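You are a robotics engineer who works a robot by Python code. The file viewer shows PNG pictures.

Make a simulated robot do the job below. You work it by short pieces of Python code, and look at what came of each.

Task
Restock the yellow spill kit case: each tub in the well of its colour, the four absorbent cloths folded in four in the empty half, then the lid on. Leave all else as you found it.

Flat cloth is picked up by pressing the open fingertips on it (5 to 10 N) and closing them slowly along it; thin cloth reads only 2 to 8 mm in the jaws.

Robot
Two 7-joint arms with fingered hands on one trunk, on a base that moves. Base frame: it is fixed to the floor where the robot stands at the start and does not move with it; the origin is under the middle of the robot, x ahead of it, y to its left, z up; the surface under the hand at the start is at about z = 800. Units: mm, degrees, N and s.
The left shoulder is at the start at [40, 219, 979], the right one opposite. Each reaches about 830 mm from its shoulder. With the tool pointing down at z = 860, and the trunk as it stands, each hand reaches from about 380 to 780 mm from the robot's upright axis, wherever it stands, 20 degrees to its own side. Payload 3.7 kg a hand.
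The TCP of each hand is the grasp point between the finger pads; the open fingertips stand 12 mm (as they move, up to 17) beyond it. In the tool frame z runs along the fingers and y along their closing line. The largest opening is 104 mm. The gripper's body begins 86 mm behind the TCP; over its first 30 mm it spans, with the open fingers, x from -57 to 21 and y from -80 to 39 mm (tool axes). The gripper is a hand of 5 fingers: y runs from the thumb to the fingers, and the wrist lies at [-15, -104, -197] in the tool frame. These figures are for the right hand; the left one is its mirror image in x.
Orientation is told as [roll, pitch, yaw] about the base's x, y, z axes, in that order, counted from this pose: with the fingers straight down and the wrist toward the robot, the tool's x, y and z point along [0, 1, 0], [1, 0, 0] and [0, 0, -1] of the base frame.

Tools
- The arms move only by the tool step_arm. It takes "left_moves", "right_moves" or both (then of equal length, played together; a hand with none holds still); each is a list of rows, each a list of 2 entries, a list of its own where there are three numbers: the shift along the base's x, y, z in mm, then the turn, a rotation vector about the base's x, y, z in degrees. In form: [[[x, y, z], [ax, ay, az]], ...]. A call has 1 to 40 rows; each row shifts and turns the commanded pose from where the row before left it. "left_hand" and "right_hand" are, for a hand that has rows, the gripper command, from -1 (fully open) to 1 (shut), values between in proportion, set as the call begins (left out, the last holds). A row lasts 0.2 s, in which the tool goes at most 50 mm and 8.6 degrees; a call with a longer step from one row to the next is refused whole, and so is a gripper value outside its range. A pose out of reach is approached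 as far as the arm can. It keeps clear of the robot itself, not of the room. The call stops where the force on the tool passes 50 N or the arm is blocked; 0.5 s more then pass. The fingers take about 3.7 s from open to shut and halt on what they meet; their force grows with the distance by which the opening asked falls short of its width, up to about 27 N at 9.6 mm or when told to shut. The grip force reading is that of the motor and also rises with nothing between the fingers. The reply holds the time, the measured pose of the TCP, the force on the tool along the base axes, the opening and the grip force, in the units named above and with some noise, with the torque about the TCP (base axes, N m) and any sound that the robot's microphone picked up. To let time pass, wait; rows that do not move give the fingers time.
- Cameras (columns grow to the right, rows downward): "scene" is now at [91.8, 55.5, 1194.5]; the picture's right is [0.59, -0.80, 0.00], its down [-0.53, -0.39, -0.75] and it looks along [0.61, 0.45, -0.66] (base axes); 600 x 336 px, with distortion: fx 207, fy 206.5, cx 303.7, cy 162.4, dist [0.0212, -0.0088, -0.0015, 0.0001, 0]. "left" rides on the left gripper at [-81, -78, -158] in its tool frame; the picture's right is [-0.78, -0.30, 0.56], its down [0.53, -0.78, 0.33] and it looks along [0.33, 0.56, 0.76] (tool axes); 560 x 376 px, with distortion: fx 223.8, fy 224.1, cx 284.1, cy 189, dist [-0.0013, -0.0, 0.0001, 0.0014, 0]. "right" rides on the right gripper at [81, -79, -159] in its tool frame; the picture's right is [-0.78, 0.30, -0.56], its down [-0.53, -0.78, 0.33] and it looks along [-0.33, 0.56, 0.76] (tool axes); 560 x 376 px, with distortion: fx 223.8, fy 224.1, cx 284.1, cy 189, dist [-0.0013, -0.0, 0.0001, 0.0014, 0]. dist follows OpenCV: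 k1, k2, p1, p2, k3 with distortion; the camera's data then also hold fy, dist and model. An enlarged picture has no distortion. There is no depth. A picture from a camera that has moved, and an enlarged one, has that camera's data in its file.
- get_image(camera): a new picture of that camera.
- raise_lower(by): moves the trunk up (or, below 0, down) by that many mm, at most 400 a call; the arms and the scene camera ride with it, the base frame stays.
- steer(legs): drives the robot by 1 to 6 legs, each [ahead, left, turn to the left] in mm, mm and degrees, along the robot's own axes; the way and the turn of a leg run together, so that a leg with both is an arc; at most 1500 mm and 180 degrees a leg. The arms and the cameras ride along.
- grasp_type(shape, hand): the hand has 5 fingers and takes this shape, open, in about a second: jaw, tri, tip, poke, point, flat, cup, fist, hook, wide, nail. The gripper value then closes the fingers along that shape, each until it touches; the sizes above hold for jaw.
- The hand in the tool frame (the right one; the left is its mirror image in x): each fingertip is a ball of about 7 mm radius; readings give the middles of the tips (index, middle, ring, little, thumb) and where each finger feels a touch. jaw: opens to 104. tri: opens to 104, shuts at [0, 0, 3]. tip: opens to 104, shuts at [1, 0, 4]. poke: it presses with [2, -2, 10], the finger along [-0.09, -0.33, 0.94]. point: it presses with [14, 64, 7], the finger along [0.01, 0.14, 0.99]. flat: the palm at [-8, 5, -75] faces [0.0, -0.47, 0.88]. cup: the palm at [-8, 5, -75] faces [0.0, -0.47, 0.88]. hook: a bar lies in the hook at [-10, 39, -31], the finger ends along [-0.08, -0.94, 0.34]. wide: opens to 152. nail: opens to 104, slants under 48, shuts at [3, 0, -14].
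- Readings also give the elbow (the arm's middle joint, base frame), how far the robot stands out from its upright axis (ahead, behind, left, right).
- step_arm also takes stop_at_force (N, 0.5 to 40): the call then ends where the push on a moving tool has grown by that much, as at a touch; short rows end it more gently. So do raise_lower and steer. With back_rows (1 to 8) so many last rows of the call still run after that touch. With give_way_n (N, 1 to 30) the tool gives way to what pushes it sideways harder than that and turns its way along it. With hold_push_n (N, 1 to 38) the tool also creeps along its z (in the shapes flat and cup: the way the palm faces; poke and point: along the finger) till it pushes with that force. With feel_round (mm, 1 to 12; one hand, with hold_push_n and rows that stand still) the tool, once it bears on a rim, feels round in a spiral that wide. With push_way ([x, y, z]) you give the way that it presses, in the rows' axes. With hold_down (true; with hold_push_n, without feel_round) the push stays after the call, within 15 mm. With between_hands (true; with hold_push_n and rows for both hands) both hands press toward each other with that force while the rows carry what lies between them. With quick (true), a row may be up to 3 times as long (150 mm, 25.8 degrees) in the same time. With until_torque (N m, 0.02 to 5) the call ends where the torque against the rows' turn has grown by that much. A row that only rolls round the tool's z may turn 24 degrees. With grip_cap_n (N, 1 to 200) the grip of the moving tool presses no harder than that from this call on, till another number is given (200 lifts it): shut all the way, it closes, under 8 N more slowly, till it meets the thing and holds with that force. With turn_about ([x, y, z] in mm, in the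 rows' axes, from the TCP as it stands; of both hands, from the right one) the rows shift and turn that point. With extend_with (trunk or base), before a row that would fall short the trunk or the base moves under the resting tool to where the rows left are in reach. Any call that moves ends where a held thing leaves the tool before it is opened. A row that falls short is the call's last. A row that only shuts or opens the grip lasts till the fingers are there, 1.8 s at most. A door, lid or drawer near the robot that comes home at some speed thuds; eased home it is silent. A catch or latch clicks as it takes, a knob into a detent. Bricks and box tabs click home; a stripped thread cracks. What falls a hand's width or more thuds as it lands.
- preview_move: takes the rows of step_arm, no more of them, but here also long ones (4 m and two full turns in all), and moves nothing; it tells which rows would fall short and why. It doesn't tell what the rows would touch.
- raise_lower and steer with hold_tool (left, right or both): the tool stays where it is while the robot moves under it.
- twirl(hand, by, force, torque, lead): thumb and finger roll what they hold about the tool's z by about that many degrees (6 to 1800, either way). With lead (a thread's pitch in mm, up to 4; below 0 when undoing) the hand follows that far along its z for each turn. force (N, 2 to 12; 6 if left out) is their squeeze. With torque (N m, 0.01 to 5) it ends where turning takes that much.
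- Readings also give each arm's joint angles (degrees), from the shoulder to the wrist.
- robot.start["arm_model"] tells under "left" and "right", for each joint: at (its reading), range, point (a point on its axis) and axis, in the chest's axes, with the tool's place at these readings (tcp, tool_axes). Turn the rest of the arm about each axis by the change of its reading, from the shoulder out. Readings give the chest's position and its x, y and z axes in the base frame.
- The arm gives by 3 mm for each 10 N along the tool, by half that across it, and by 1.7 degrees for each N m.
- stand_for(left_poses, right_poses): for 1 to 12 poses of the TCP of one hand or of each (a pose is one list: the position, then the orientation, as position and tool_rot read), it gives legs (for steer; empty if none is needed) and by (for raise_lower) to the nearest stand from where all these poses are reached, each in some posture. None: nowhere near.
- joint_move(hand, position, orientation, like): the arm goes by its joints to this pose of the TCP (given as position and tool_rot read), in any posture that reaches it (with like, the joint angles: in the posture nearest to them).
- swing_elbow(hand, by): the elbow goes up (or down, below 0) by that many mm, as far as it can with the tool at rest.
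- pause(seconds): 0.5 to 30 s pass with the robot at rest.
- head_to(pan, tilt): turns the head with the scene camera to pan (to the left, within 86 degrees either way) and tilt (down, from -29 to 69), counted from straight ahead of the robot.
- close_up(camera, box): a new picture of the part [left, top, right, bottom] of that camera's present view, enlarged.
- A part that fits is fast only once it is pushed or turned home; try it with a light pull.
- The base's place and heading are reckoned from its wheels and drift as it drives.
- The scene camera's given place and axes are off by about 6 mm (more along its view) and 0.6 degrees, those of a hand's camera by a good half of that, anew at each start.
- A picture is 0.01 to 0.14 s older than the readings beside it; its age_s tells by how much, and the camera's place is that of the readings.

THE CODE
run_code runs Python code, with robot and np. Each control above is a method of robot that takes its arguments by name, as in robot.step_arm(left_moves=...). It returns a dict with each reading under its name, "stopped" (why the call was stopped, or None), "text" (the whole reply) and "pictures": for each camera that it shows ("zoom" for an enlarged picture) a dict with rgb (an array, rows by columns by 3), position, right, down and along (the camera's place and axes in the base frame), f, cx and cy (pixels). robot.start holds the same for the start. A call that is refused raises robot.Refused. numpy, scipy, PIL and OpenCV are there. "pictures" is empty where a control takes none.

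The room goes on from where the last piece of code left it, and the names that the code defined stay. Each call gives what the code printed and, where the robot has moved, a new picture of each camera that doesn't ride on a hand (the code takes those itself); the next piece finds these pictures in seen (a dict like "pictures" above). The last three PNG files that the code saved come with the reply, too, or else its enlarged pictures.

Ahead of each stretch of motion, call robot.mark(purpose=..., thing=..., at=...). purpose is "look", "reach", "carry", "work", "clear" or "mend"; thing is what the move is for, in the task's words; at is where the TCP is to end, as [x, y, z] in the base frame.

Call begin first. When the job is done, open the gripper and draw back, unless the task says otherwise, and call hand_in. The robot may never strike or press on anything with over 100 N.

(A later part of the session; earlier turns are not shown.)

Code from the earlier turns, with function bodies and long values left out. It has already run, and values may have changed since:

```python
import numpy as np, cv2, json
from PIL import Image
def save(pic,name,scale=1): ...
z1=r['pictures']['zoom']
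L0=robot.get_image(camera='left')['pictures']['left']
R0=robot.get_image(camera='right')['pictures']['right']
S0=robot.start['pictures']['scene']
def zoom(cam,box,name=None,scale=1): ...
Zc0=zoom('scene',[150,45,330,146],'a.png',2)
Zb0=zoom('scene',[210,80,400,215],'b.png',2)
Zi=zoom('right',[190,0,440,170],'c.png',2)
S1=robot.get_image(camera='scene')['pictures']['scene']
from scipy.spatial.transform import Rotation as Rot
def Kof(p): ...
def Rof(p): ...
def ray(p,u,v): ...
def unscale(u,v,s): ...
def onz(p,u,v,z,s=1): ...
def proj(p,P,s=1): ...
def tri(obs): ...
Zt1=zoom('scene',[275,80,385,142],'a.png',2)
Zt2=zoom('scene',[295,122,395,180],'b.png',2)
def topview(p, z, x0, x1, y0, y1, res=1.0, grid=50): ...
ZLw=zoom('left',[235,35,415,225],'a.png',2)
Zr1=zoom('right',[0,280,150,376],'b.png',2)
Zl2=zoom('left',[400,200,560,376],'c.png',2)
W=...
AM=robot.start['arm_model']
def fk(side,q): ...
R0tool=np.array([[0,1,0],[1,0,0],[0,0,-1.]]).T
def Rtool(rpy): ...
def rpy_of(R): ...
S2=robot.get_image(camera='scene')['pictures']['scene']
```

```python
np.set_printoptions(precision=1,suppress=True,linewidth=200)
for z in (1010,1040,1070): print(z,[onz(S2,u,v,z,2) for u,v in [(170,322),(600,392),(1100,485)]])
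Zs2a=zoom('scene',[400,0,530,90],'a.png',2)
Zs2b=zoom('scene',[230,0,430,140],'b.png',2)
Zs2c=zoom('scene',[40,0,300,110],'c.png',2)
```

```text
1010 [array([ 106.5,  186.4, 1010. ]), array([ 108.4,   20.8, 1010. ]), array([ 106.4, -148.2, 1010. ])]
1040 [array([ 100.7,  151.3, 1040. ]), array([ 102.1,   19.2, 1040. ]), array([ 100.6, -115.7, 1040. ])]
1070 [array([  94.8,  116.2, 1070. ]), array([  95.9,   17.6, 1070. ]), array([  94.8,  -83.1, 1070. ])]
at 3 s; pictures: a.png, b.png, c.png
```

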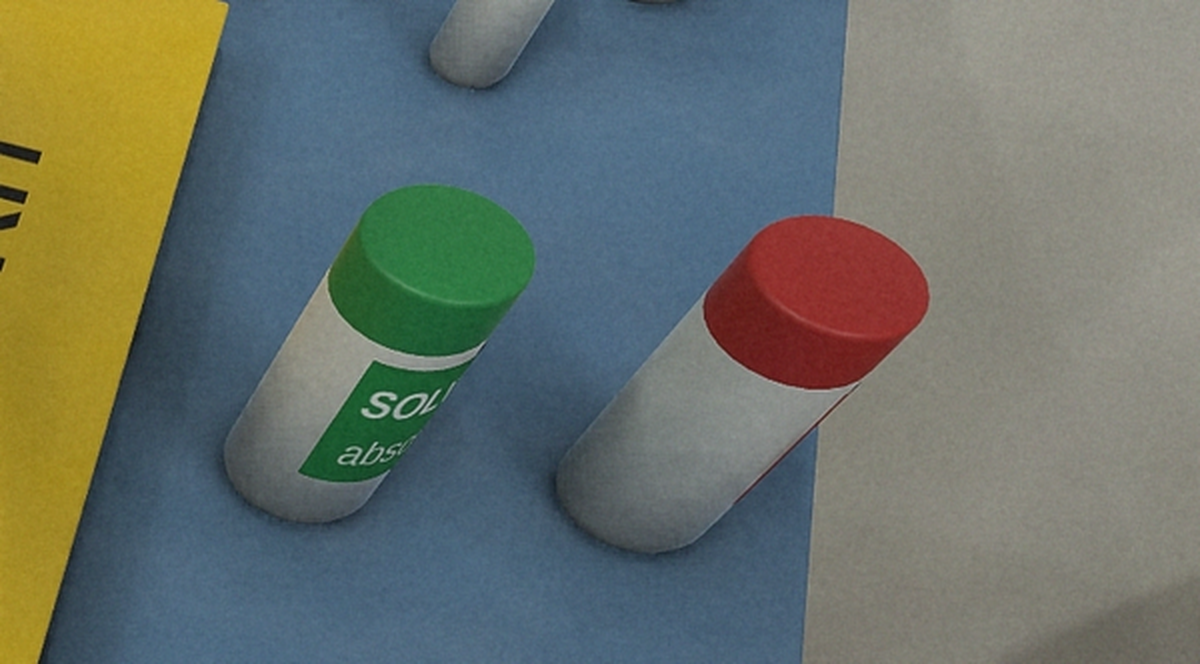

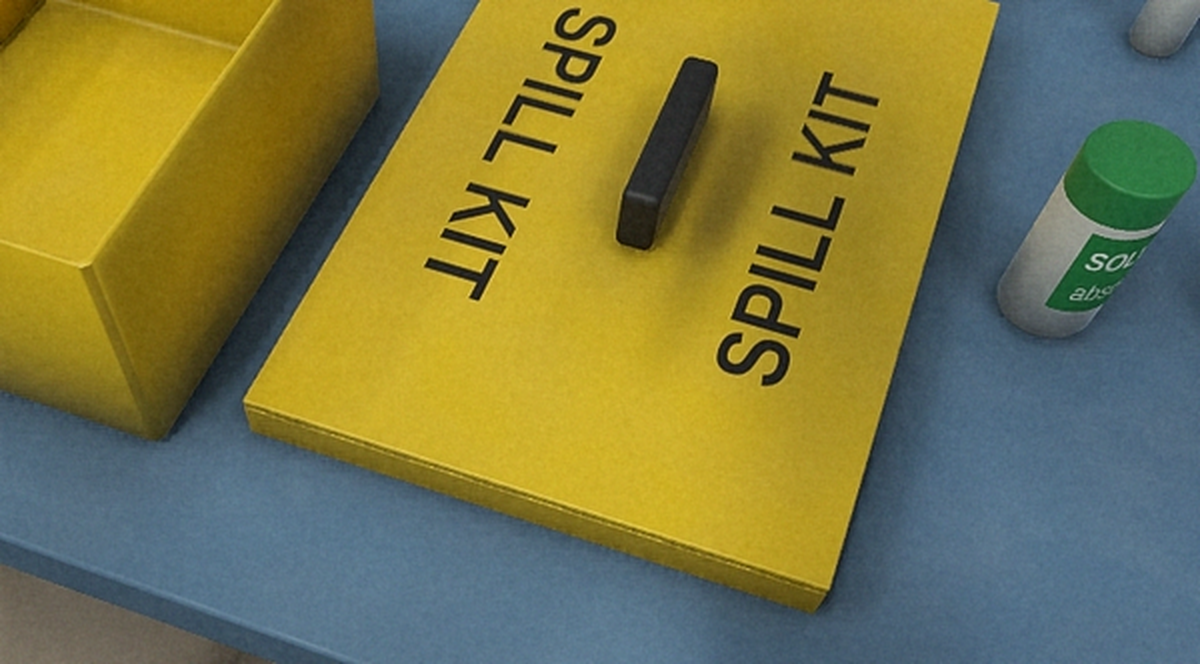

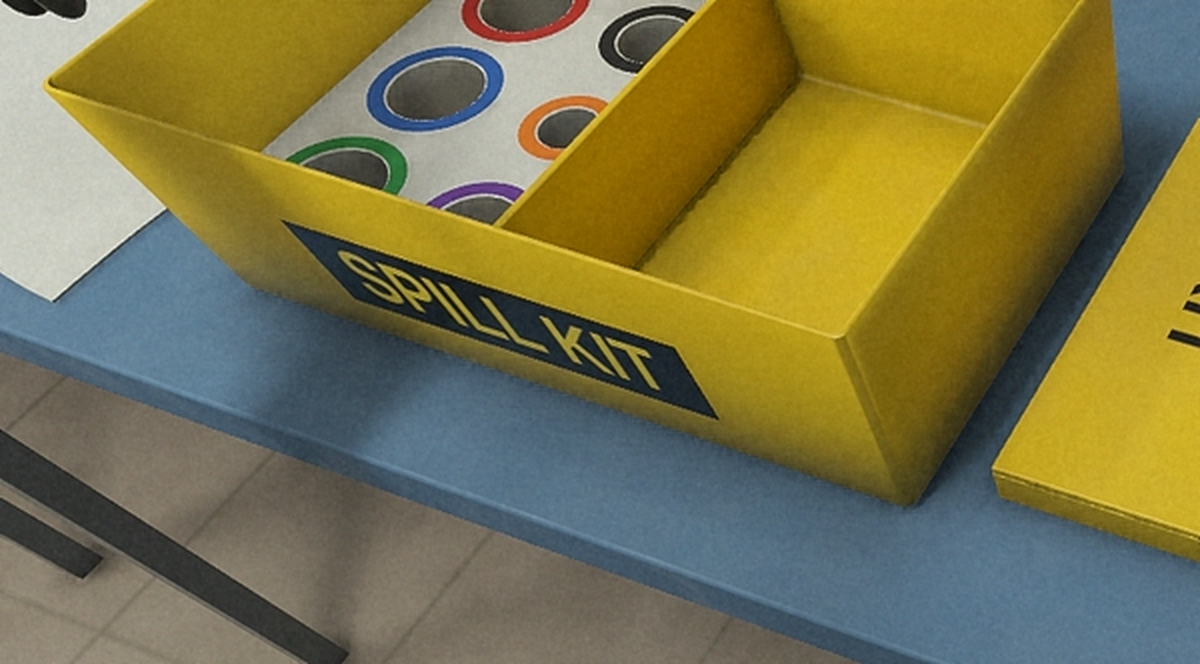

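```python
from scipy.optimize import least_squares
views={'S0':('scene',[S0,Zb0,Zc0,z1]),'S1':('scene',[S1,Zt1,Zt2]),'S2':('scene',[S2,Zs2a,Zs2b,Zs2c]),'L0':('left',[L0,ZLw,Zl2]),'R0':('right',[R0,Zi,Zr1])}
for k,(c,l) in views.items():
    for p in l: p['view']=k; p['cam']=c
OBS={
'rimFR':[(Zb0,668,492,2),(Zs2c,843,337,2),(S1,254,464,2),(R0,62,506,2)],
'rimFL':[(Zc0,525,446,2),(Zs2c,46,85,2),(ZLw,284,706,2)],
'rimBL':[(Zc0,936,305,2),(ZLw,241,218,2),(S1,38,292,2)],
'rimBR':[(Zb0,989,269,2),(S1,369,282,2),(Zi,117,513,2)],
'labTL':[(Zb0,306,268,2),(Zs2c,282,219,2),(ZLw,570,646,2)],
'labBL':[(Zb0,318,323,2),(Zs2c,356,299,2),(ZLw,615,679,2)],
'labTR':[(Zb0,524,441,2),(Zs2c,677,346,2),(L0,1085,223,2),(S1,158,495,2)],
'labBR':[(Zb0,528,500,2),(Zs2c,718,419,2),(L0,1061,271,2),(S1,189,516,2)],
'lidFL':[(Zb0,741,629,2),(Zs2b,244,400,2),(R0,198,528,2),(S1,351,485,2)],
'lidFR':[(Zs2b,831,589,2),(R0,520,740,2),(S1,621,468,2)],
'lidBR':[(Zs2a,227,4,2),(Zt1,272,527,2),(z1,377,319,1)],
'lidBL':[(Zb0,1141,296,2),(Zi,321,495,2),(S1,441,263,2)],
'floorBD':[(ZLw,676,125,2),(Zc0,1162,580,2),(R0,201,117,2),(Zs2c,801,74,2)],
'wblue':[(ZLw,444,434,2),(Zc0,817,509,2),(Zs2c,435,89,2)],
'wred':[(ZLw,417,307,2),(Zc0,932,461,2),(S1,85,353,2)],
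'wblack':[(ZLw,572,206,2),(Zc0,1032,517,2),(R0,65,35,2)],
'worange':[(ZLw,620,334,2),(Zc0,917,574,2)],
'whiteFR':[(Zc0,406,580,2),(Zs2c,53,301,2)],
'greyC':[(Zc0,1026,292,2),(ZLw,159,237,2),(S1,106,264,2)],
'sheetBL':[(Zi,26,155,2),(Zb0,892,178,2),(S1,318,261,2)],
'sheetTR':[(Zi,1076,327,2),(z1,495,77,1),(S1,560,68,2)],
'tgreen':[(Zt2,400,290,2),(Zs2a,446,245,2),(S0,562,237,1)],
'tred':[(Zt2,791,209,2),(Zs2a,843,275,2)],
'tpurple':[(Zt1,275,116,2),(z1,441,233,1),(Zi,812,617,2)],
}
def corr(p,dm,dv):
    q=dict(p); R=Rof(p); d=dm+dv
    R2=R@Rot.from_rotvec(np.radians(d[3:])).as_matrix()
    q['position']=np.array(p['position'])+R@d[:3]; q['right'],q['down'],q['along']=R2.T
    return q
cams=['scene','left','right']
def BA(OBS,extra=None,verbose=True):
    names=list(OBS); vs=sorted({o[0]['view'] for l in OBS.values() for o in l})
    vc={o[0]['view']:o[0]['cam'] for l in OBS.values() for o in l}
    X0=np.array([tri(OBS[n])[0] for n in names])
    def unpack(x):
        return {c:x[6*i:6*i+6] for i,c in enumerate(cams)},{v:x[18+6*i:24+6*i] for i,v in enumerate(vs)},dict(zip(names,x[18+6*len(vs):].reshape(-1,3)))
    def res(x):
        M,V,X=unpack(x); r=[]
        for c in cams:
            s=np.array([4,4,7,.4,.4,.4]) if c=='scene' else np.array([2.2,2.2,3.5,.25,.25,.25]); r+=list(M[c]/s)
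        for v in vs:
            s=np.array([.7,.7,.7,.07,.07,.07]) if vc[v]=='scene' else np.array([2,2,2,.25,.25,.25]); r+=list(V[v]/s)
        for n in names:
            for p,u,v,s in OBS[n]:
                q=corr(p,M[p['cam']],V[p['view']]); e=proj(q,X[n],s)[0]-[u,v]
                r+=list(e/(1.5 if p['f']*s>500 else 1.2))
        if extra: r+=list(extra(X))
        return np.array(r)
    x0=np.concatenate([np.zeros(18+6*len(vs)),X0.ravel()])
    sol=least_squares(res,x0,loss='soft_l1',x_scale='jac')
    M,V,X=unpack(sol.x)
    if verbose:
        with np.printoptions(precision=2):
            for c in cams: print(c,M[c])
            for v in vs: print(v,V[v])
        for n in names:
            print(n,X[n],[np.round(proj(corr(p,M[p['cam']],V[p['view']]),X[n],s)[0]-[u,v],1).tolist() for p,u,v,s in OBS[n]])
    return M,V,X
def ex(X):
    r=[]
    for g in (['rimFR','rimFL','rimBL','rimBR'],['lidFL','lidFR','lidBR','lidBL'],['wblue','wred','wblack','worange'],['labTL','labTR'],['labBL','labBR']):
        z=np.array([X[k][2] for k in g]); r+=list((z-z.mean())/0.5)
    r.append((X['floorBD'][2]-X['whiteFR'][2]-1.5)/1.5)
    return r
MC,VC,XP=BA(OBS,ex)
```

```text
scene [ 0.64  3.5  -1.15 -0.02  0.26 -0.49]
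left [-0.3   0.9  -0.7   0.21 -0.23  0.08]
right [-1.14 -0.04 -1.33  0.1   0.1   0.17]
L0 [-0.25  0.73 -0.23  0.21 -0.23  0.08]
R0 [-0.92 -0.04 -0.41  0.1   0.1   0.17]
S0 [ 0.05  0.12 -0.06  0.03 -0.03  0.01]
S1 [ 0.05  0.07  0.51 -0.03  0.03 -0.04]
S2 [-0.09 -0.1  -0.42 -0.    0.01  0.01]
rimFR [343.7 200.2 890. ] [[-0.9, 0.6], [-1.2, -1.2], [0.3, -0.4], [0.5, 0.6]]
rimFL [414.6 570.9 890.2] [[-0.1, -0.7], [0.2, 0.9], [-0.2, -0.2]]
rimBL [655.5 523.6 890.1] [[0.9, 0.1], [0.2, 0.1], [-1.1, -0.2]]
rimBR [584.6 153.4 890.3] [[-0.1, 2.1], [-0.3, 1.1], [0.4, -0.7]]
labTL [394.6 484.5 858.1] [[1.2, 0.5], [-0.9, 0.2], [-0.0, -0.1]]
labBL [395.1 484.8 818.5] [[0.7, -0.6], [-0.4, -1.7], [0.8, 0.8]]
labTR [357.  288.3 858.2] [[0.9, 1.3], [-2.7, 0.2], [-0.0, 0.0], [0.4, -0.8]]
labBR [356.6 288.  819. ] [[-0.7, -0.2], [1.3, -0.1], [-0.2, 0.4], [0.4, 0.3]]
lidFL [357.1 161.9 814.3] [[3.5, 0.3], [0.6, 0.5], [-1.5, -0.3], [-1.6, -0.6]]
lidFR [309.2 -94.1 814.3] [[0.1, 0.0], [-1.3, -0.1], [1.1, -0.8]]
lidBR [ 690.4 -164.5  814.2] [[1.2, 0.2], [-1.8, -0.2], [0.0, 2.4]]
lidBL [739.9  90.5 814.3] [[-2.7, 0.2], [0.8, -0.0], [1.2, -0.2]]
floorBD [619.2 347.1 800.7] [[0.4, -0.2], [-0.8, -0.8], [-0.2, -1.9], [2.7, 1.2]]
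wblue [523.4 497.2 833. ] [[0.2, -0.2], [-0.3, 0.0], [-0.1, -0.3]]
wred [597.8 482.5 833.1] [[-0.5, -0.6], [-0.5, 0.2], [0.5, 1.0]]
wblack [583.7 405.  833.2] [[-1.5, -0.1], [0.1, 0.2], [-0.1, 2.0]]
worange [508.9 418.7 833. ] [[0.5, 0.2], [0.0, -1.2]]
whiteFR [382.5 657.6 799.2] [[-0.1, 0.0], [0.1, -0.1]]
greyC [890.4 633.6 796.3] [[-0.3, -0.3], [-0.2, -0.3], [0.4, 0.9]]
sheetBL [806.4 290.2 805.4] [[-0.3, 0.2], [-0.4, -1.2], [1.8, 0.2]]
sheetTR [ 897.4 -149.4 1059.9] [[-0.6, 0.2], [0.4, -0.1], [-0.5, -1.1]]
tgreen [ 505.8 -194.6  867.1] [[-0.6, -0.2], [0.5, 0.7], [0.9, -1.7]]
tred [ 503.9 -290.7  874.7] [[1.2, 0.4], [-0.8, -1.1]]
tpurple [ 895.7 -217.2  860.7] [[-0.0, 0.6], [-0.4, -0.2], [1.7, -0.3]]
at 3 s; pictures: none, as the robot has not moved
```

```python
def C(p,cam=None):
    cam=cam or p['cam']
    return corr(p,MC[cam],VC.get(p.get('view'),np.zeros(6)))
ZT=798.
def circ(c,r,n=72):
    a=np.linspace(0,2*np.pi,n,endpoint=False); return np.array(c)+np.stack([r*np.cos(a),r*np.sin(a),0*a],1)
def fit_tub(obs,x0,zt=None):
    zt=zt or ZT
    def res(x):
        r=[]
        for p,s,d in obs:
            q=C(p); T=proj(q,circ([x[0],x[1],zt+x[3]],x[2]-0.4,180),s); B=proj(q,circ([x[0],x[1],zt+1],x[2]-1.0,180),s)
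            if 'l' in d: r.append(T[:,0].min()-d['l'])
            if 'r' in d: r.append(T[:,0].max()-d['r'])
            if 't' in d: r.append(T[:,1].min()-d['t'])
            if 'b' in d: r.append(B[:,1].max()-d['b'])
            if 'bl' in d: r.append(B[:,0].min()-d['bl'])
        return r
    s=least_squares(res,x0); return s.x,np.round(s.fun,1)
TUB={}
for k,o,x0 in [('green',[(Zt2,2,dict(l=299,r=501,t=232,b=592,bl=281)),(Zs2a,2,dict(r=535,t=184,b=523,bl=224))],[505,-195,23,69]),
 ('red',[(Zt2,2,dict(l=692,r=890,t=155,b=503,bl=649)),(Zs2a,2,dict(r=930,t=215,b=553,bl=556))],[505,-290,23,77]),
 ('blue',[(Zt1,2,dict(l=597,r=731,t=169,b=419))],[790,-330,23,70]),
 ('orange',[(Zt1,2,dict(l=499,r=588,t=299,b=531,bl=486)),(Zs2a,2,dict(b=88,bl=430))],[710,-255,15,70]),
 ('black',[(Zt1,2,dict(l=178,r=291,t=253,b=512))],[750,-165,20,70]),
 ('purple',[(Zt1,2,dict(l=220,r=329,t=94,b=320))],[895,-217,20,63])]:
    TUB[k],f=fit_tub(o,x0); print(k,TUB[k],f)
a=topview(C(ZLw),833,400,680,330,600,0.3,20); save(a,'a.png')
b=topview(C(Zc0),833,400,680,330,600,0.3,20); save(b,'b.png')
```

```text
green [ 499.  -191.5   23.2   74.1] [-1.8 -0.9  0.4  1.3  1.1  1.4  0.4 -1.5  1. ]
red [ 506.6 -292.3   23.2   74.3] [ 1.1  0.2  1.1  1.  -1.7  0.5 -0.4 -1.6  0.5]
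blue [ 772.9 -323.2   23.1   73.7] [-0.  0.  0.  0.]
orange [ 703.2 -255.9   14.4   70.5] [-0.2  0.4  0.   1.8  0.9 -2.1 -0.6]
black [ 742.3 -165.8   18.2   76. ] [-0.  0. -0.  0.]
purple [ 874.  -211.6   20.2   72.3] [-0.  0. -0.  0.]
at 3 s; pictures: a.png, b.png
```

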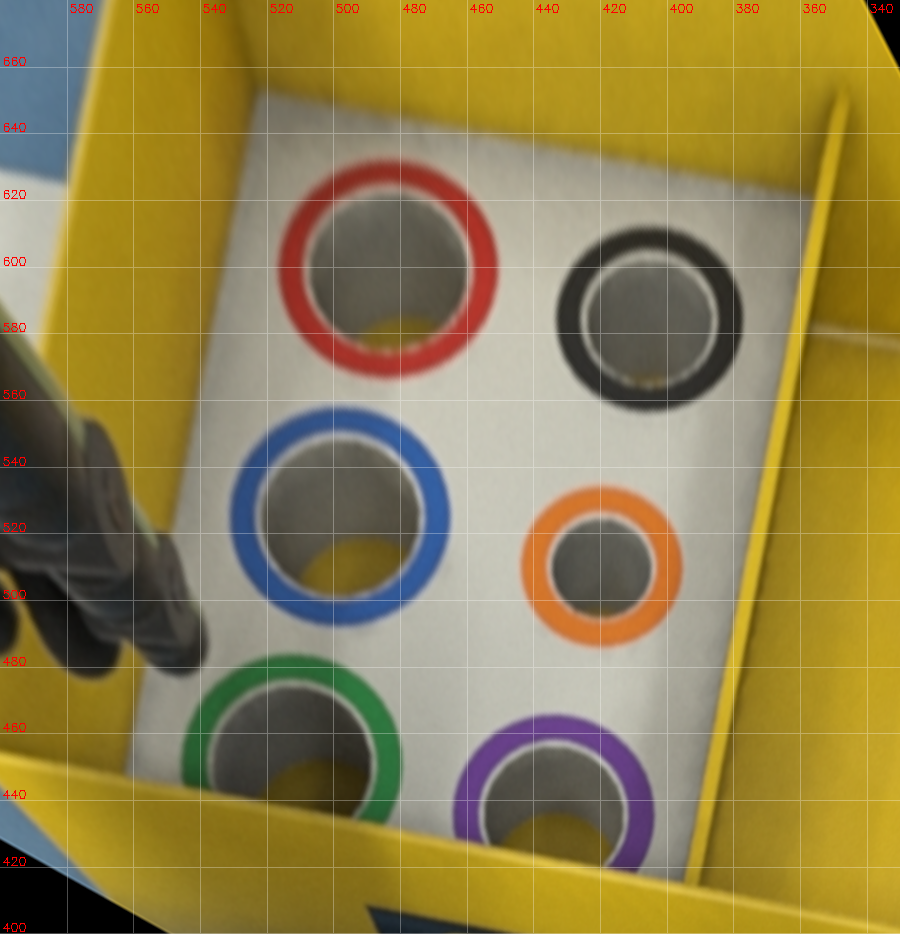

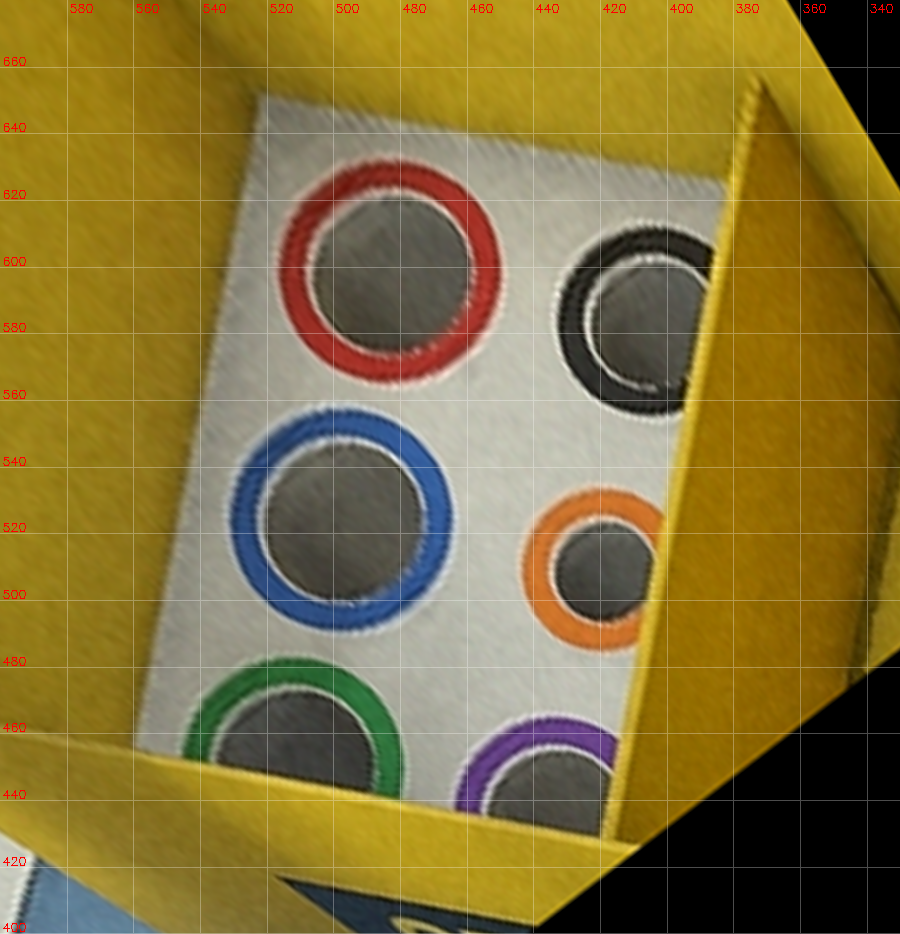

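```python
WELL={'red':[599,483],'blue':[524.5,498],'green':[450.5,512.3],'black':[584.3,405],'orange':[510,419.5],'purple':[435.5,434]}
def base_T(x,y,h,z=978.8):
    return np.array([x,y,z]),Rot.from_euler('z',h,degrees=True).as_matrix()
def ik(side,p,R,q0,chest,w=0.02,iters=60,elb=None):
    c,Rc=chest; pl=Rc.T@(np.array(p,float)-c); Rl=Rc.T@R
    lo,hi=np.array(AM[side]['range']).T
    def res(q):
        pp,RR,pts,_=fk(side,q)
        return np.concatenate([pp-pl,Rot.from_matrix(RR@Rl.T).as_rotvec()*300,w*(q-q0)])
    s=least_squares(res,np.clip(q0,lo+2.01,hi-2.01),bounds=(lo+2,hi-2),max_nfev=iters)
    return s.x,np.linalg.norm(s.fun[:6])
def wrist(side,p,R): return np.array(p)+R@np.array([-15 if side=='right' else 15,-104.5,-197.3])
def wd(side,p,rpy,chest):
    c,Rc=chest; sh=c+Rc@np.array(AM[side]['point'][1]); return np.linalg.norm(wrist(side,p,Rtool(rpy))-sh)
TH=-10.8
eu=np.array([np.cos(np.radians(TH)),np.sin(np.radians(TH))]); ev=np.array([-eu[1],eu[0]])
cF=onz(C(S2),966,420,ZT,2); print('table corner',cF, onz(C(S1),868,561,ZT,2), onz(C(Zs2c),0,326,ZT,2))
U0=cF[:2]@eu; print('U0',U0,onz(C(Zs2c),0,326,ZT,2)[:2]@eu)
def clear(x,y,h):
    c,Rc=base_T(x,y,h); return min(U0-(c+Rc@np.array([108,s*170,0]))[:2]@eu for s in (-1,1))
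print('now',clear(0,0,0))
for x,y,h in [(0,0,0),(60,100,0),(60,130,10),(40,130,20),(30,130,30),(30,160,30),(30,140,40),(40,170,45),(40,200,55)]:
    ch=base_T(x,y,h,1060)
    print((x,y,h),'clr',round(clear(x,y,h)),{k:round(wd('right',[*TUB[k][:2],865],[0,0,-10],ch)) for k in TUB},{k:round(wd('right',[*WELL[k],868],[0,0,34],ch)) for k in WELL})
ps=[[*TUB[k][:2],865,0,0,-10] for k in TUB]+[[*WELL[k],868,0,0,34] for k in WELL]
print(robot.stand_for(right_poses=[[float(v) for v in p] for p in ps]))
```

```text
table corner [ 182.1 -283.9  798. ] [ 178.6 -281.1  798. ] [363.3 675.1 798. ]
U0 232.09989762664623 230.39449126685153
now 94.15805106837465
(0, 0, 0) clr 94 {'green': 355, 'red': 368, 'blue': 635, 'orange': 559, 'black': 600, 'purple': 729} {'red': 796, 'blue': 766, 'green': 742, 'black': 725, 'orange': 692, 'purple': 665}
(60, 100, 0) clr 54 {'green': 301, 'red': 345, 'blue': 601, 'orange': 515, 'black': 539, 'purple': 674} {'red': 680, 'blue': 649, 'green': 626, 'black': 611, 'orange': 576, 'purple': 549}
(60, 130, 10) clr 36 {'green': 277, 'red': 336, 'blue': 581, 'orange': 491, 'black': 506, 'purple': 644} {'red': 625, 'blue': 595, 'green': 573, 'black': 555, 'orange': 521, 'purple': 496}
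(40, 130, 20) clr 37 {'green': 270, 'red': 334, 'blue': 574, 'orange': 483, 'black': 494, 'purple': 632} {'red': 602, 'blue': 573, 'green': 552, 'black': 533, 'orange': 499, 'purple': 474}
(30, 130, 30) clr 34 {'green': 263, 'red': 335, 'blue': 565, 'orange': 472, 'black': 477, 'purple': 616} {'red': 571, 'blue': 542, 'green': 522, 'black': 501, 'orange': 467, 'purple': 444}
(30, 160, 30) clr 40 {'green': 281, 'red': 357, 'blue': 581, 'orange': 486, 'black': 486, 'purple': 625} {'red': 547, 'blue': 516, 'green': 495, 'black': 479, 'orange': 443, 'purple': 417}
(30, 140, 40) clr 29 {'green': 265, 'red': 347, 'blue': 562, 'orange': 467, 'black': 462, 'purple': 601} {'red': 524, 'blue': 495, 'green': 477, 'black': 454, 'orange': 421, 'purple': 399}
(40, 170, 45) clr 23 {'green': 285, 'red': 374, 'blue': 571, 'orange': 475, 'black': 460, 'purple': 598} {'red': 475, 'blue': 445, 'green': 426, 'black': 406, 'orange': 371, 'purple': 348}
(40, 200, 55) clr 31 {'green': 329, 'red': 424, 'blue': 600, 'orange': 503, 'black': 475, 'purple': 611} {'red': 413, 'blue': 380, 'green': 360, 'black': 348, 'orange': 307, 'purple': 282}
{'stopped': None, 'text': 'legs: [[225.0, 225.0, 0.0], [0.0, 0.0, 15.0]]\nby: 200.0', 'legs': [[225.0, 225.0, 0.0], [0.0, 0.0, 15.0]], 'by': 200.0, 'pictures': {}}
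at 3 s; pictures: scene
```

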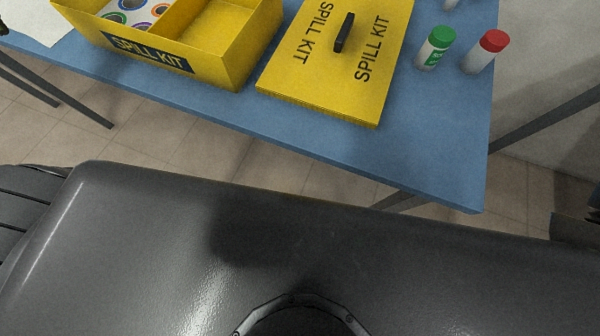

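```python
robot.mark(purpose="reach",thing="green tub",at=[499,-191,863])
r=robot.grasp_type(shape='tri',hand='right'); ST=r
print(r['right_fingertips'],r['right_width'])
r=robot.head_to(pan=-20,tilt=43); ST=r
R1=robot.get_image(camera='right')['pictures']['right']; save(R1,'a.png',2)
z=zoom('scene',[120,0,300,170],'b.png',2)
```

```text
[[8.9, 58.3, 3.3], [-8.6, 58.9, 4.0], [-24.9, -7.6, -50.4], [-37.5, -9.3, -57.4], [-0.2, -60.2, 2.3]] 102.1
at 5 s; pictures: scene, a.png, b.png
```

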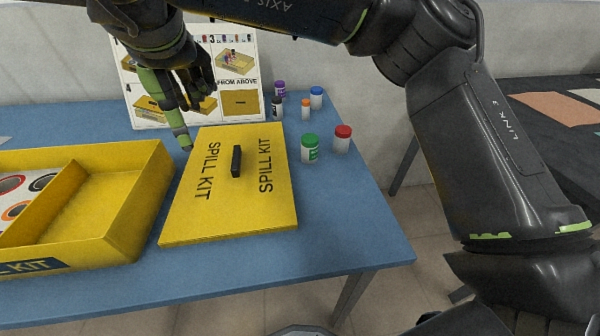

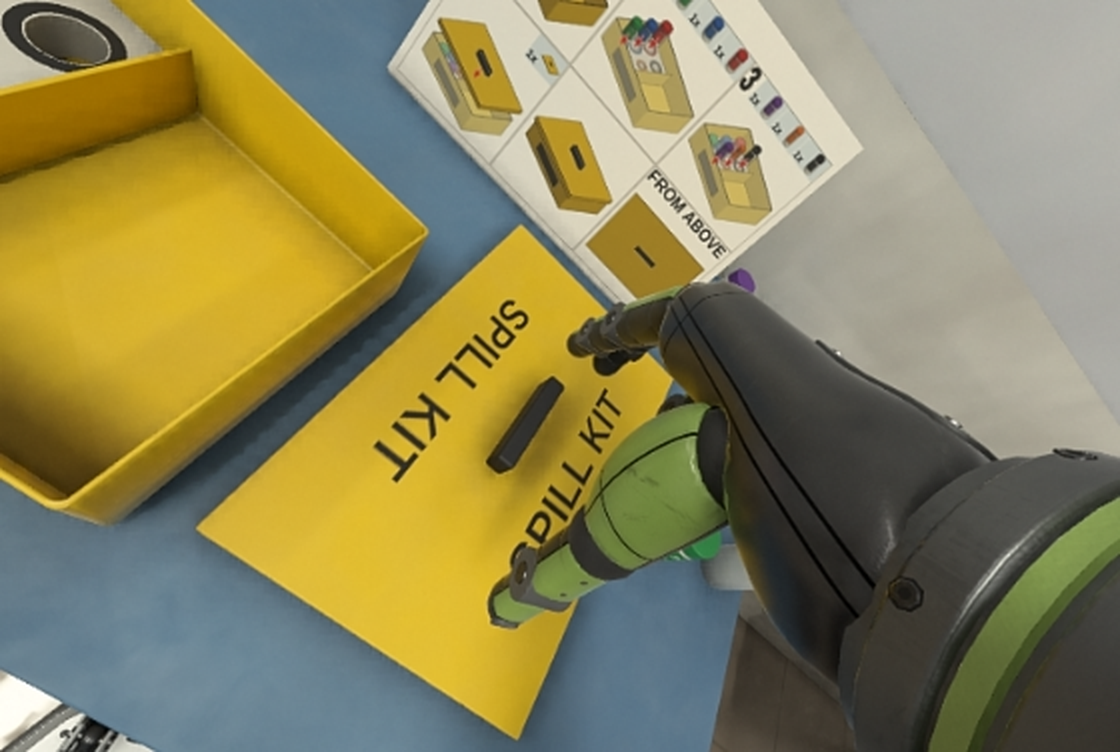

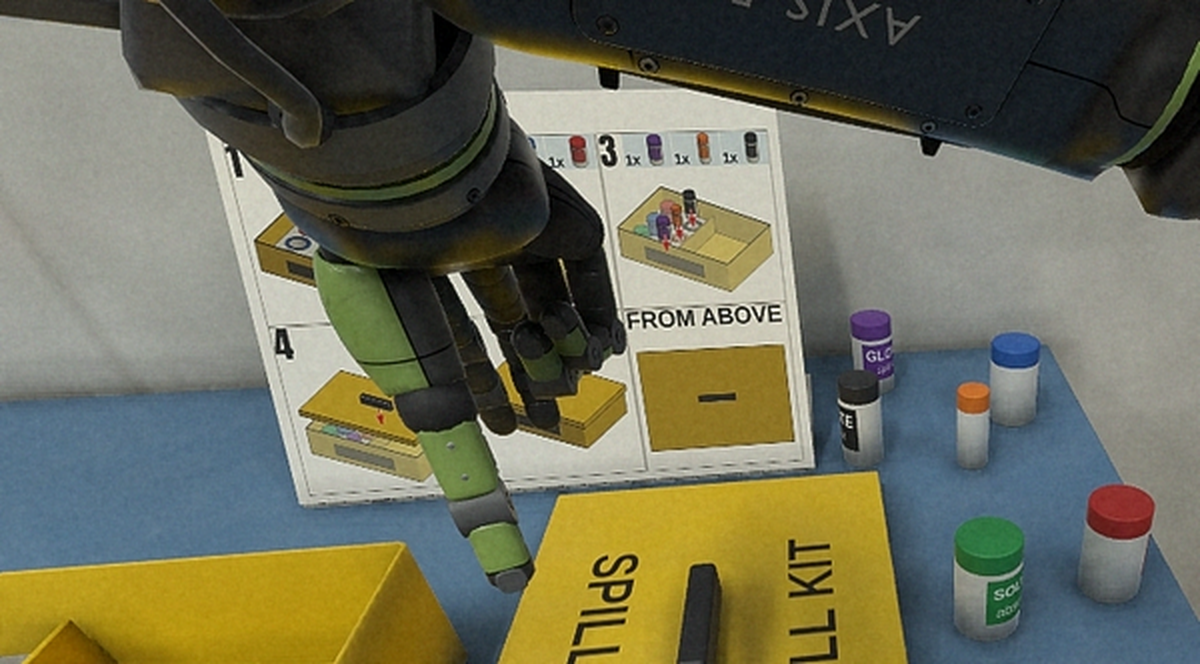

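```python
z=zoom('scene',[230,260,470,336],'a.png',2)
S3=seen['scene']
for zz in (0,100,200,300,400): print(zz,[onz(C(S3,'scene'),u,v,zz) for u,v in [(268,335),(295,325),(335,334),(335,320),(420,315)]])
```

```text
0 [array([290.3,  57.3,   0. ]), array([283.3, -65.7,   0. ]), array([ 193.3, -223.1,    0. ]), array([ 238.5, -245.3,    0. ]), array([ 121.8, -630.4,    0. ])]
100 [array([274.3,  50.3, 100. ]), array([267.8, -62.4, 100. ]), array([ 185.4, -206.5,  100. ]), array([ 226.8, -226.9,  100. ]), array([ 119.9, -579.6,  100. ])]
200 [array([258.2,  43.2, 200. ]), array([252.3, -59.1, 200. ]), array([ 177.5, -190. ,  200. ]), array([ 215.1, -208.5,  200. ]), array([ 118. , -528.9,  200. ])]
300 [array([242.1,  36.2, 300. ]), array([236.9, -55.8, 300. ]), array([ 169.6, -173.5,  300. ]), array([ 203.3, -190.1,  300. ]), array([ 116.1, -478.1,  300. ])]
400 [array([226. ,  29.1, 400. ]), array([221.4, -52.5, 400. ]), array([ 161.6, -157. ,  400. ]), array([ 191.6, -171.8,  400. ]), array([ 114.2, -427.4,  400. ])]
at 5 s; pictures: a.png
```

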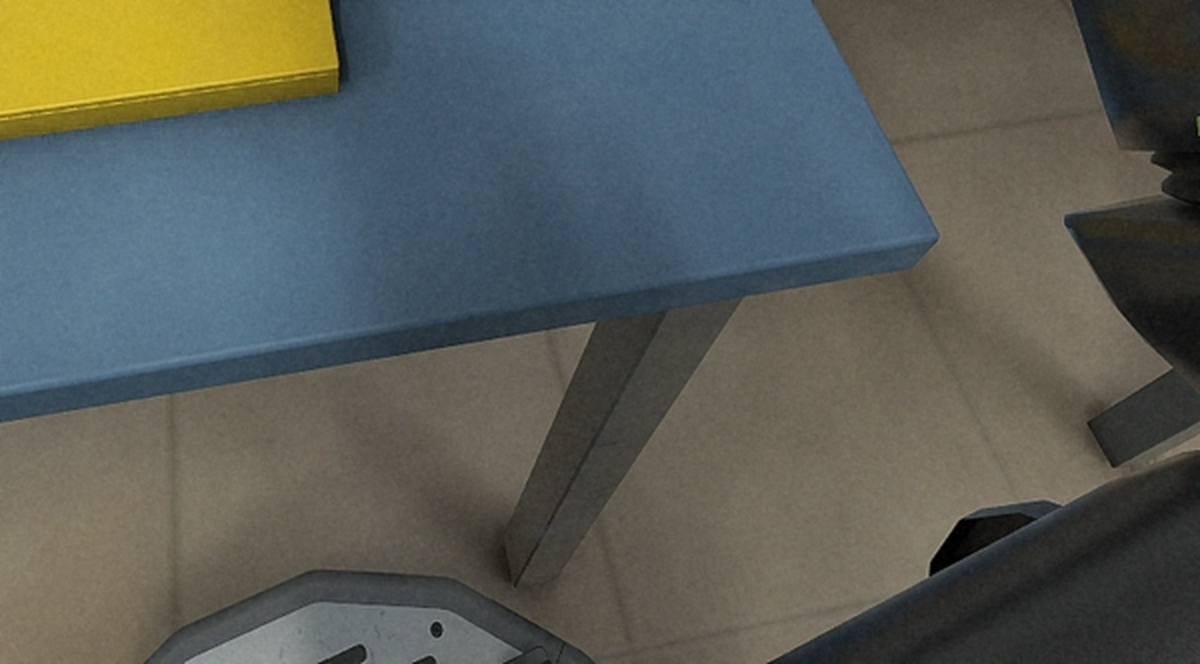

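```python
from scipy.spatial.transform import Slerp
def pose(side,r=None):
    r=r or ST; return np.array(r[side+'_position'],float),Rtool(r[side+'_tool_rot'])
def chest(r=None):
    r=r or ST; return np.array(r['chest position'],float),np.array(r['chest axes'],float).T
def g_of(w): return float(np.clip(1-w/52.,-1,1))
def dense(p0,R0_,wps,rad=40):
    P=[np.array(p0,float)];Rs=[R0_]
    for p,o in wps:
        P.append(np.array(p,float)); Rs.append(Rs[-1] if o is None else (o if np.ndim(o)==2 else Rtool(o)))
    P=np.array(P); rot=Rot.from_matrix(Rs); n=len(P)-1
    sl=Slerp(np.arange(n+1),rot)
    L=np.array([max(np.linalg.norm(P[i+1]-P[i]),np.degrees((rot[i+1]*rot[i].inv()).magnitude())*5.8,1e-3) for i in range(n)])
    S=np.concatenate([[0],np.cumsum(L)])
    s=np.linspace(0,S[-1],max(int(S[-1]),50)); t=np.interp(s,S,np.arange(n+1))
    X=np.stack([np.interp(s,S,P[:,k]) for k in range(3)],1)
    for i in range(1,n):
        d=min(rad,L[i-1]*0.5,L[i]*0.5); m=np.abs(s-S[i])<d
        if d>1 and m.any():
            a=P[i]+(P[i-1]-P[i])*d/L[i-1]; b=P[i]+(P[i+1]-P[i])*d/L[i]; u=((s[m]-S[i]+d)/(2*d))[:,None]
            X[m]=(1-u)**2*a+2*u*(1-u)*P[i]+u*u*b
    return s,X,t,sl
def profile(n):
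    w=np.ones(n)
    if n>=5: w[0]=w[-1]=0.45; w[1]=w[-2]=0.85
    elif n>=3: w[0]=w[-1]=0.65
    return np.concatenate([[0],np.cumsum(w)/w.sum()])
def nrows(total,step):
    n=1
    while np.diff(profile(n)).max()*total>step: n+=1
    return n
def samples(p0,R0_,wps,step=44,rad=40,n=None):
    s,X,t,sl=dense(p0,R0_,wps,rad)
    n=n or nrows(s[-1],step)
    ss=profile(n)*s[-1]
    return np.stack([np.interp(ss,s,X[:,k]) for k in range(3)],1),sl(np.clip(np.interp(ss,s,t),0,t[-1]))
def torows(P,Rs):
    return [[(P[i+1]-P[i]).round(2).tolist(),np.degrees((Rs[i+1]*Rs[i].inv()).as_rotvec()).round(3).tolist()] for i in range(len(P)-1)]
def plan(side,wps,step=44,rad=40,n=None):
    return torows(*samples(*pose(side),wps,step,rad,n))
def show(r,sides=('left','right')):
    print('t',r['time'],'stopped:',r['stopped'])
    for s in sides:
        print(' ',s,r[s+'_position'],r[s+'_tool_rot'],'F',r[s+'_force'],'w',r[s+'_width'],'gf',r[s+'_finger_force'],'elb',r[s+'_elbow'],'q',r[s+'_joint angles'])
    known=('time','left_','right_','trunk travel','robot x','stands out','chest ','head pan')
    ex_=[l for l in r['text'].split('\n') if not l.startswith(known) or 'touch' in l]
    if ex_: print('  ',ex_)
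def step(**kw):
    global ST
    r=robot.step_arm(**kw); ST=r
    show(r,[s for s in ('left','right') if s+'_moves' in kw]); return r
def go(side,wps,w=None,step_=44,rad=40,n=None,tail=0,check=True,**kw):
    rows=plan(side,wps,step_,rad,n)+[[[0,0,0],[0,0,0]]]*tail
    if check:
        pv=robot.preview_move(**{side+'_moves':rows})
        if 'short' in pv['text'] and 'no row' not in pv['text'].lower() and 'none' not in pv['text'].lower():
            print('PREVIEW',pv['text']); return None
    a={side+'_moves':rows}
    if w is not None: a[side+'_hand']=g_of(w)
    return step(**a,**kw)
rows=plan('right',[([490,-160,930],[0,0,0]),([499,-191.5,897],[0,0,0])])
pv=robot.preview_move(right_moves=rows); print(pv)
```

```text
{'stopped': None, 'text': 'every row is in reach\nright fingertips at the last pose, as now bent (base frame): [[556.0, -184.0, 894.0], [557.0, -202.0, 893.0], [491.0, -218.0, 952.0], [490.0, -229.0, 959.0], [438.0, -193.0, 895.0]]', 'every row is in reach': '', 'right fingertips at the last pose, as now bent (base frame)': [[556.0, -184.0, 894.0], [557.0, -202.0, 893.0], [491.0, -218.0, 952.0], [490.0, -229.0, 959.0], [438.0, -193.0, 895.0]], 'pictures': {}}
at 5 s; pictures: scene
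```

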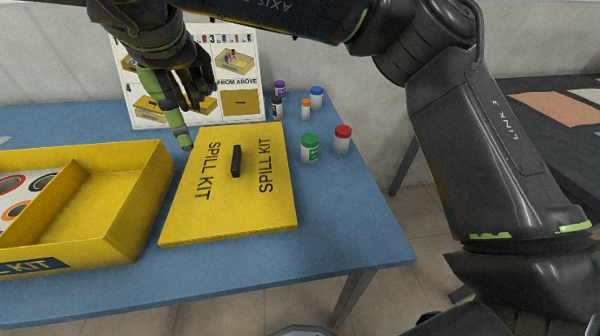

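```python
def ok(**kw):
    pv=robot.preview_move(**kw)
    if 'every row is in reach' in pv['text']: return True
    print('PREVIEW',pv['text']); return False
def go(side,wps,w=None,step_=44,rad=40,n=None,tail=0,check=True,**kw):
    rows=plan(side,wps,step_,rad,n)+[[[0,0,0],[0,0,0]]]*tail
    a={side+'_moves':rows}
    if check and not ok(**a): raise RuntimeError('not in reach')
    if w is not None: a[side+'_hand']=g_of(w)
    return step(**a,**kw)
def pic(cam,name=None,scale=2):
    p=robot.get_image(camera=cam)['pictures'][cam]; p['cam']=cam
    if name: save(p,name,scale)
    return p
def zoom(cam,box,name=None,scale=2):
    z=robot.close_up(camera=cam,box=[float(b) for b in box])['pictures']['zoom']; z['cam']=cam
    if name: save(z,name,scale)
    return z
def zoom_at(cam,P,size,name=None,scale=2):
    p=pic(cam); H,W_=p['rgb'].shape[:2]
    uv=proj(C(p),P)[0]; d=np.linalg.norm(np.array(P)-p['position'])
    h=max(size/d*p['f']/2,H/12); w=h*W_/H
    u=np.clip(uv[0],w,W_-w); v=np.clip(uv[1],h,H-h)
    return zoom(cam,[u-w,v-h,u+w,v+h],name,scale)
def tips(side,r=None):
    r=r or ST; p,R=pose(side,r); return p+np.array(r[side+'_fingertips'])@R.T
def overlay(p,curves,name,s=2,pts=()):
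    im=np.array(Image.fromarray(p['rgb']).resize((int(p['rgb'].shape[1]*s),int(p['rgb'].shape[0]*s)),Image.LANCZOS)); q=C(p)
    for cv in curves:
        uv=proj(q,cv,s); cv2.polylines(im,[np.round(uv*16).astype(np.int32)],True,(255,0,255),1,cv2.LINE_AA,4)
    for P in pts:
        uv=proj(q,P,s)[0]; rr=7*p['f']*s/((np.array(P)-q['position'])@Rof(q)[:,2])
        cv2.circle(im,tuple(np.round(uv*16).astype(int).tolist()),int(rr*16),(0,255,255),1,cv2.LINE_AA,4)
    save(im,name); return im
robot.mark(purpose="reach",thing="green tub",at=[499,-191,866])
r=go('right',[([492,-165,935],[0,0,0]),([499,-191.5,897],[0,0,0])],w=66)
print(r['right_fingertips'])
t=TUB['green']
cur=[circ([t[0],t[1],ZT+t[3]],t[2]),circ([t[0],t[1],ZT+1],t[2]-1)]
zr=zoom_at('right',[t[0],t[1],865],130); overlay(zr,cur,'a.png',pts=tips('right')[[0,1,4]])
zs=zoom_at('scene',[t[0],t[1],865],150); overlay(zs,cur,'b.png',pts=tips('right')[[0,1,4]])
R2=pic('right','c.png')
```

```text
t 7.8 stopped: None
  right [498.1, -192.3, 897.4] [0.1, 0.0, 0.0] F [0.0, 0.2, 0.4] w 65.9 gf 0.1 elb [246.0, -454.9, 1032.2] q [104.1, 51.5, -84.8, 112.6, -108.0, 83.6, -118.4]
   ["right joints allow a turn about the tool's z of: [150.0, -40.0]"]
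[[8.9, 40.0, 4.5], [-9.2, 39.8, 4.2], [-24.3, -7.1, -56.5], [-36.5, -7.4, -61.3], [-0.3, -41.4, 3.1]]
at 8 s; pictures: scene, a.png, b.png, c.png
```

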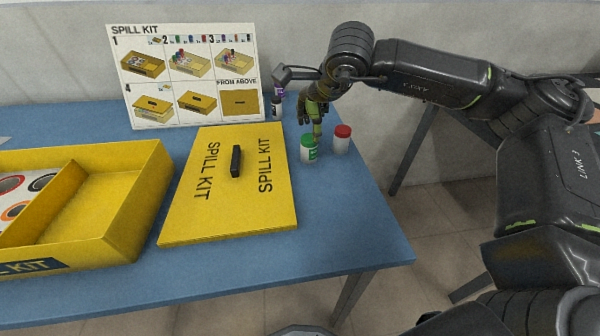

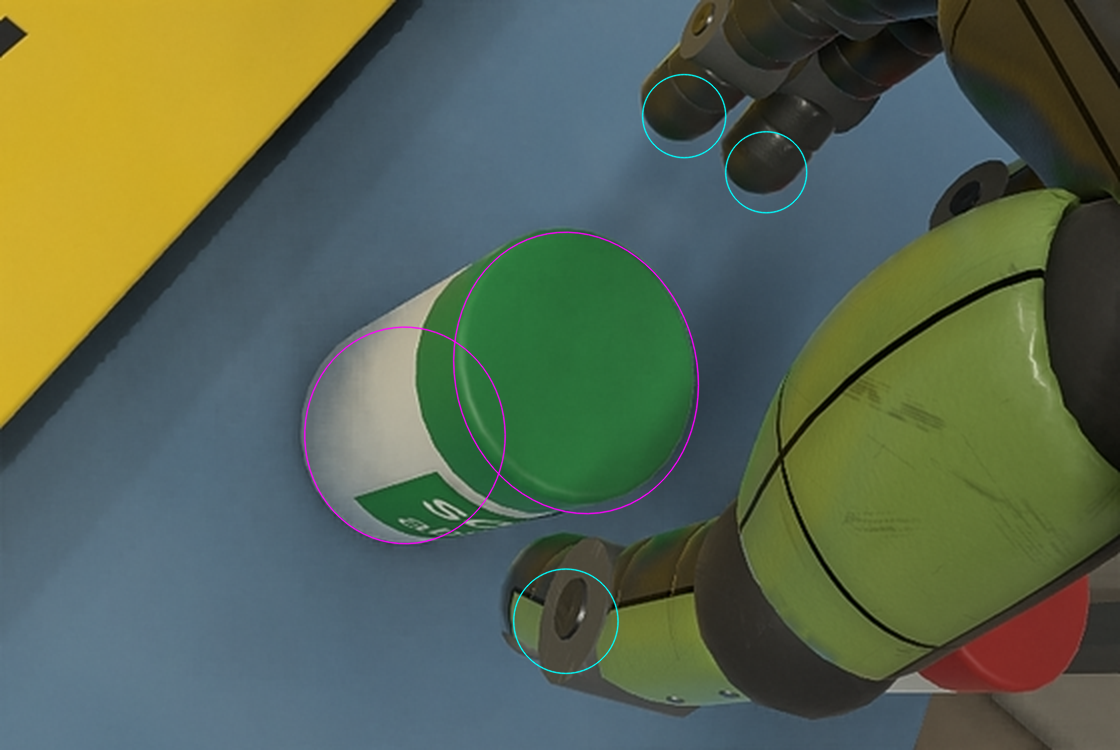

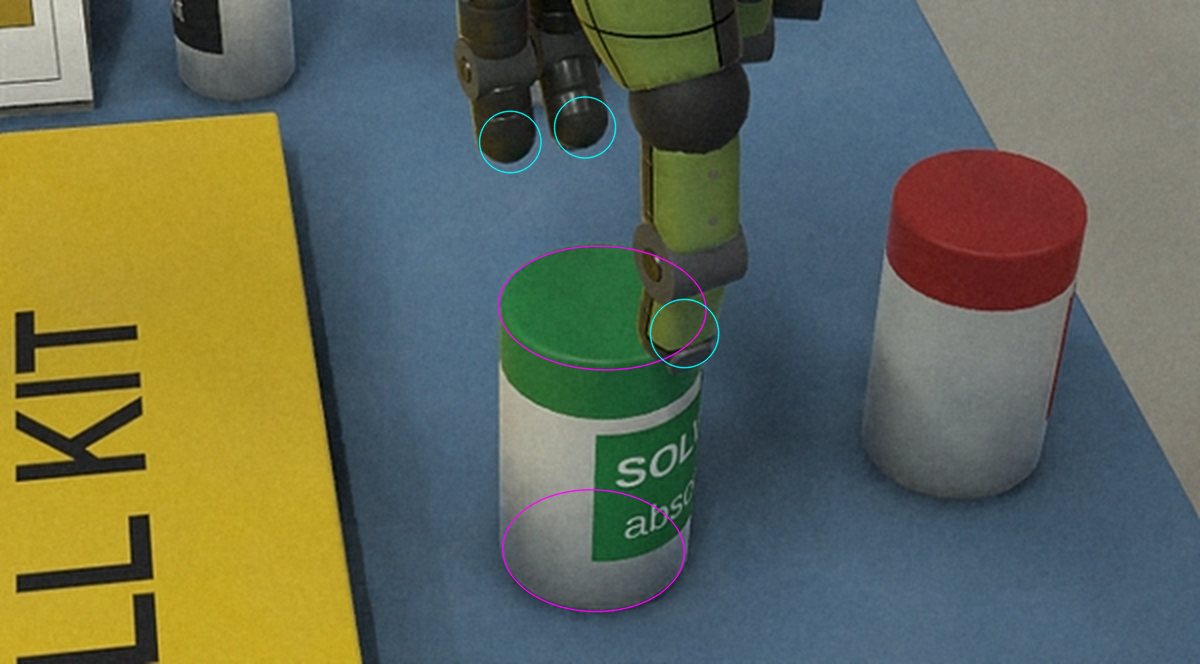

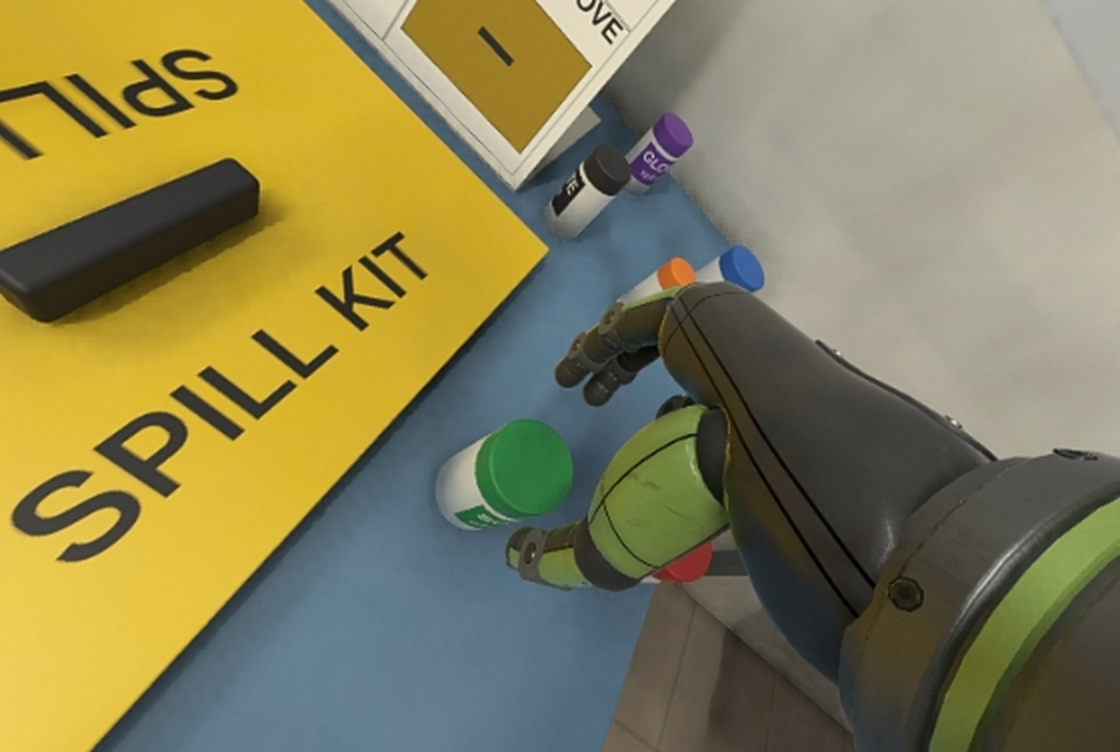

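```python
Zr2=zoom('right',[255,40,400,160]); 
def tubcurves(ks): 
    c=[]
    for k in ks:
        t=TUB[k]; c+=[circ([t[0],t[1],ZT+t[3]],t[2]-.4),circ([t[0],t[1],ZT+1],t[2]-1)]
    return c
overlay(Zr2,tubcurves(['blue','orange','black','purple']),'a.png')
Z0=[[0,0,0],[0,0,0]]
r=go('right',[([499.5,-191.5,866],[0,0,0])],step_=16,stop_at_force=6)
r=step(right_moves=[Z0]*2,right_hand=1,grip_cap_n=12)
print(r['text'])
```

```text
t 9.5 stopped: None
  right [499.7, -191.7, 866.4] [0.1, 0.0, 0.0] F [0.3, 0.1, 0.2] w 65.9 gf 0.0 elb [247.0, -456.8, 1018.9] q [100.7, 52.2, -86.4, 114.2, -111.9, 80.9, -116.6]
   ["right joints allow a turn about the tool's z of: [310.0, -40.0]"]
t 11.6 stopped: None
  right [499.7, -191.8, 866.2] [0.1, 0.0, 0.0] F [-0.2, 0.2, 0.4] w 38.3 gf 12.2 elb [247.0, -456.8, 1018.9] q [100.6, 52.1, -86.4, 114.2, -111.9, 80.9, -116.6]
   ['right_touch: [[8.1, 19.6, 3.6], [-7.4, 21.0, 4.1], -, -, [-0.3, -23.2, 3.3]]', "right joints allow a turn about the tool's z of: [310.0, -40.0]"]
time: 11.6
left_position: [343.8, 507.4, 940.0]
left_tool_rot: [-0.3, 0.6, 0.0]
left_force: [0.1, 0.3, 0.0]
left_mean force: [0.14, 0.13, 0.0]
left_moment: [-0.04, 0.02, -0.02]
left_width: 103.7
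left_finger_force: 0.1
left_shape: jaw
left_fingertips: [[-5.7, 57.7, 2.5], [10.8, 59.5, 3.9], [28.5, 59.6, 0.3], [43.0, 57.7, -18.9], [0.1, -59.3, 2.0]]
left_joint angles: [-13.1, 77.8, 58.7, 106.5, 84.9, -100.3, 6.2]
left_elbow: [39.1, 533.0, 926.9]
right_position: [499.7, -191.8, 866.2]
right_tool_rot: [0.1, 0.0, 0.0]
right_force: [-0.2, 0.2, 0.4]
right_mean force: [0.12, 0.09, 0.21]
right_moment: [-0.03, 0.01, -0.02]
right_width: 38.3
right_finger_force: 12.2
right_shape: tri
right_fingertips: [[9.2, 24.2, 3.9], [-8.2, 24.6, 3.2], [-24.9, -6.4, -63.9], [-35.6, -6.5, -68.9], [-0.2, -29.7, 3.3]]
right_touch: [[8.1, 19.6, 3.6], [-7.4, 21.0, 4.1], -, -, [-0.3, -23.2, 3.3]]
right_joint angles: [100.6, 52.1, -86.4, 114.2, -111.9, 80.9, -116.6]
right_elbow: [247.0, -456.8, 1018.9]
right joints allow a turn about the tool's z of: [310.0, -40.0]
trunk travel left (down, up): [-216.0, 255.0]
robot x, y, heading: [2.0, -1.2, 0.1]
stands out: [560.0, 430.0, 590.0, 520.0]
chest position: [0.4, 1.4, 978.1]
chest axes: [[1.0, 0.0, -0.0004], [0.0, 1.0, -0.001], [0.0004, 0.001, 1.0]]
head pan, tilt: [-20.0, 43.0]
at 12 s; pictures: scene, a.png
```

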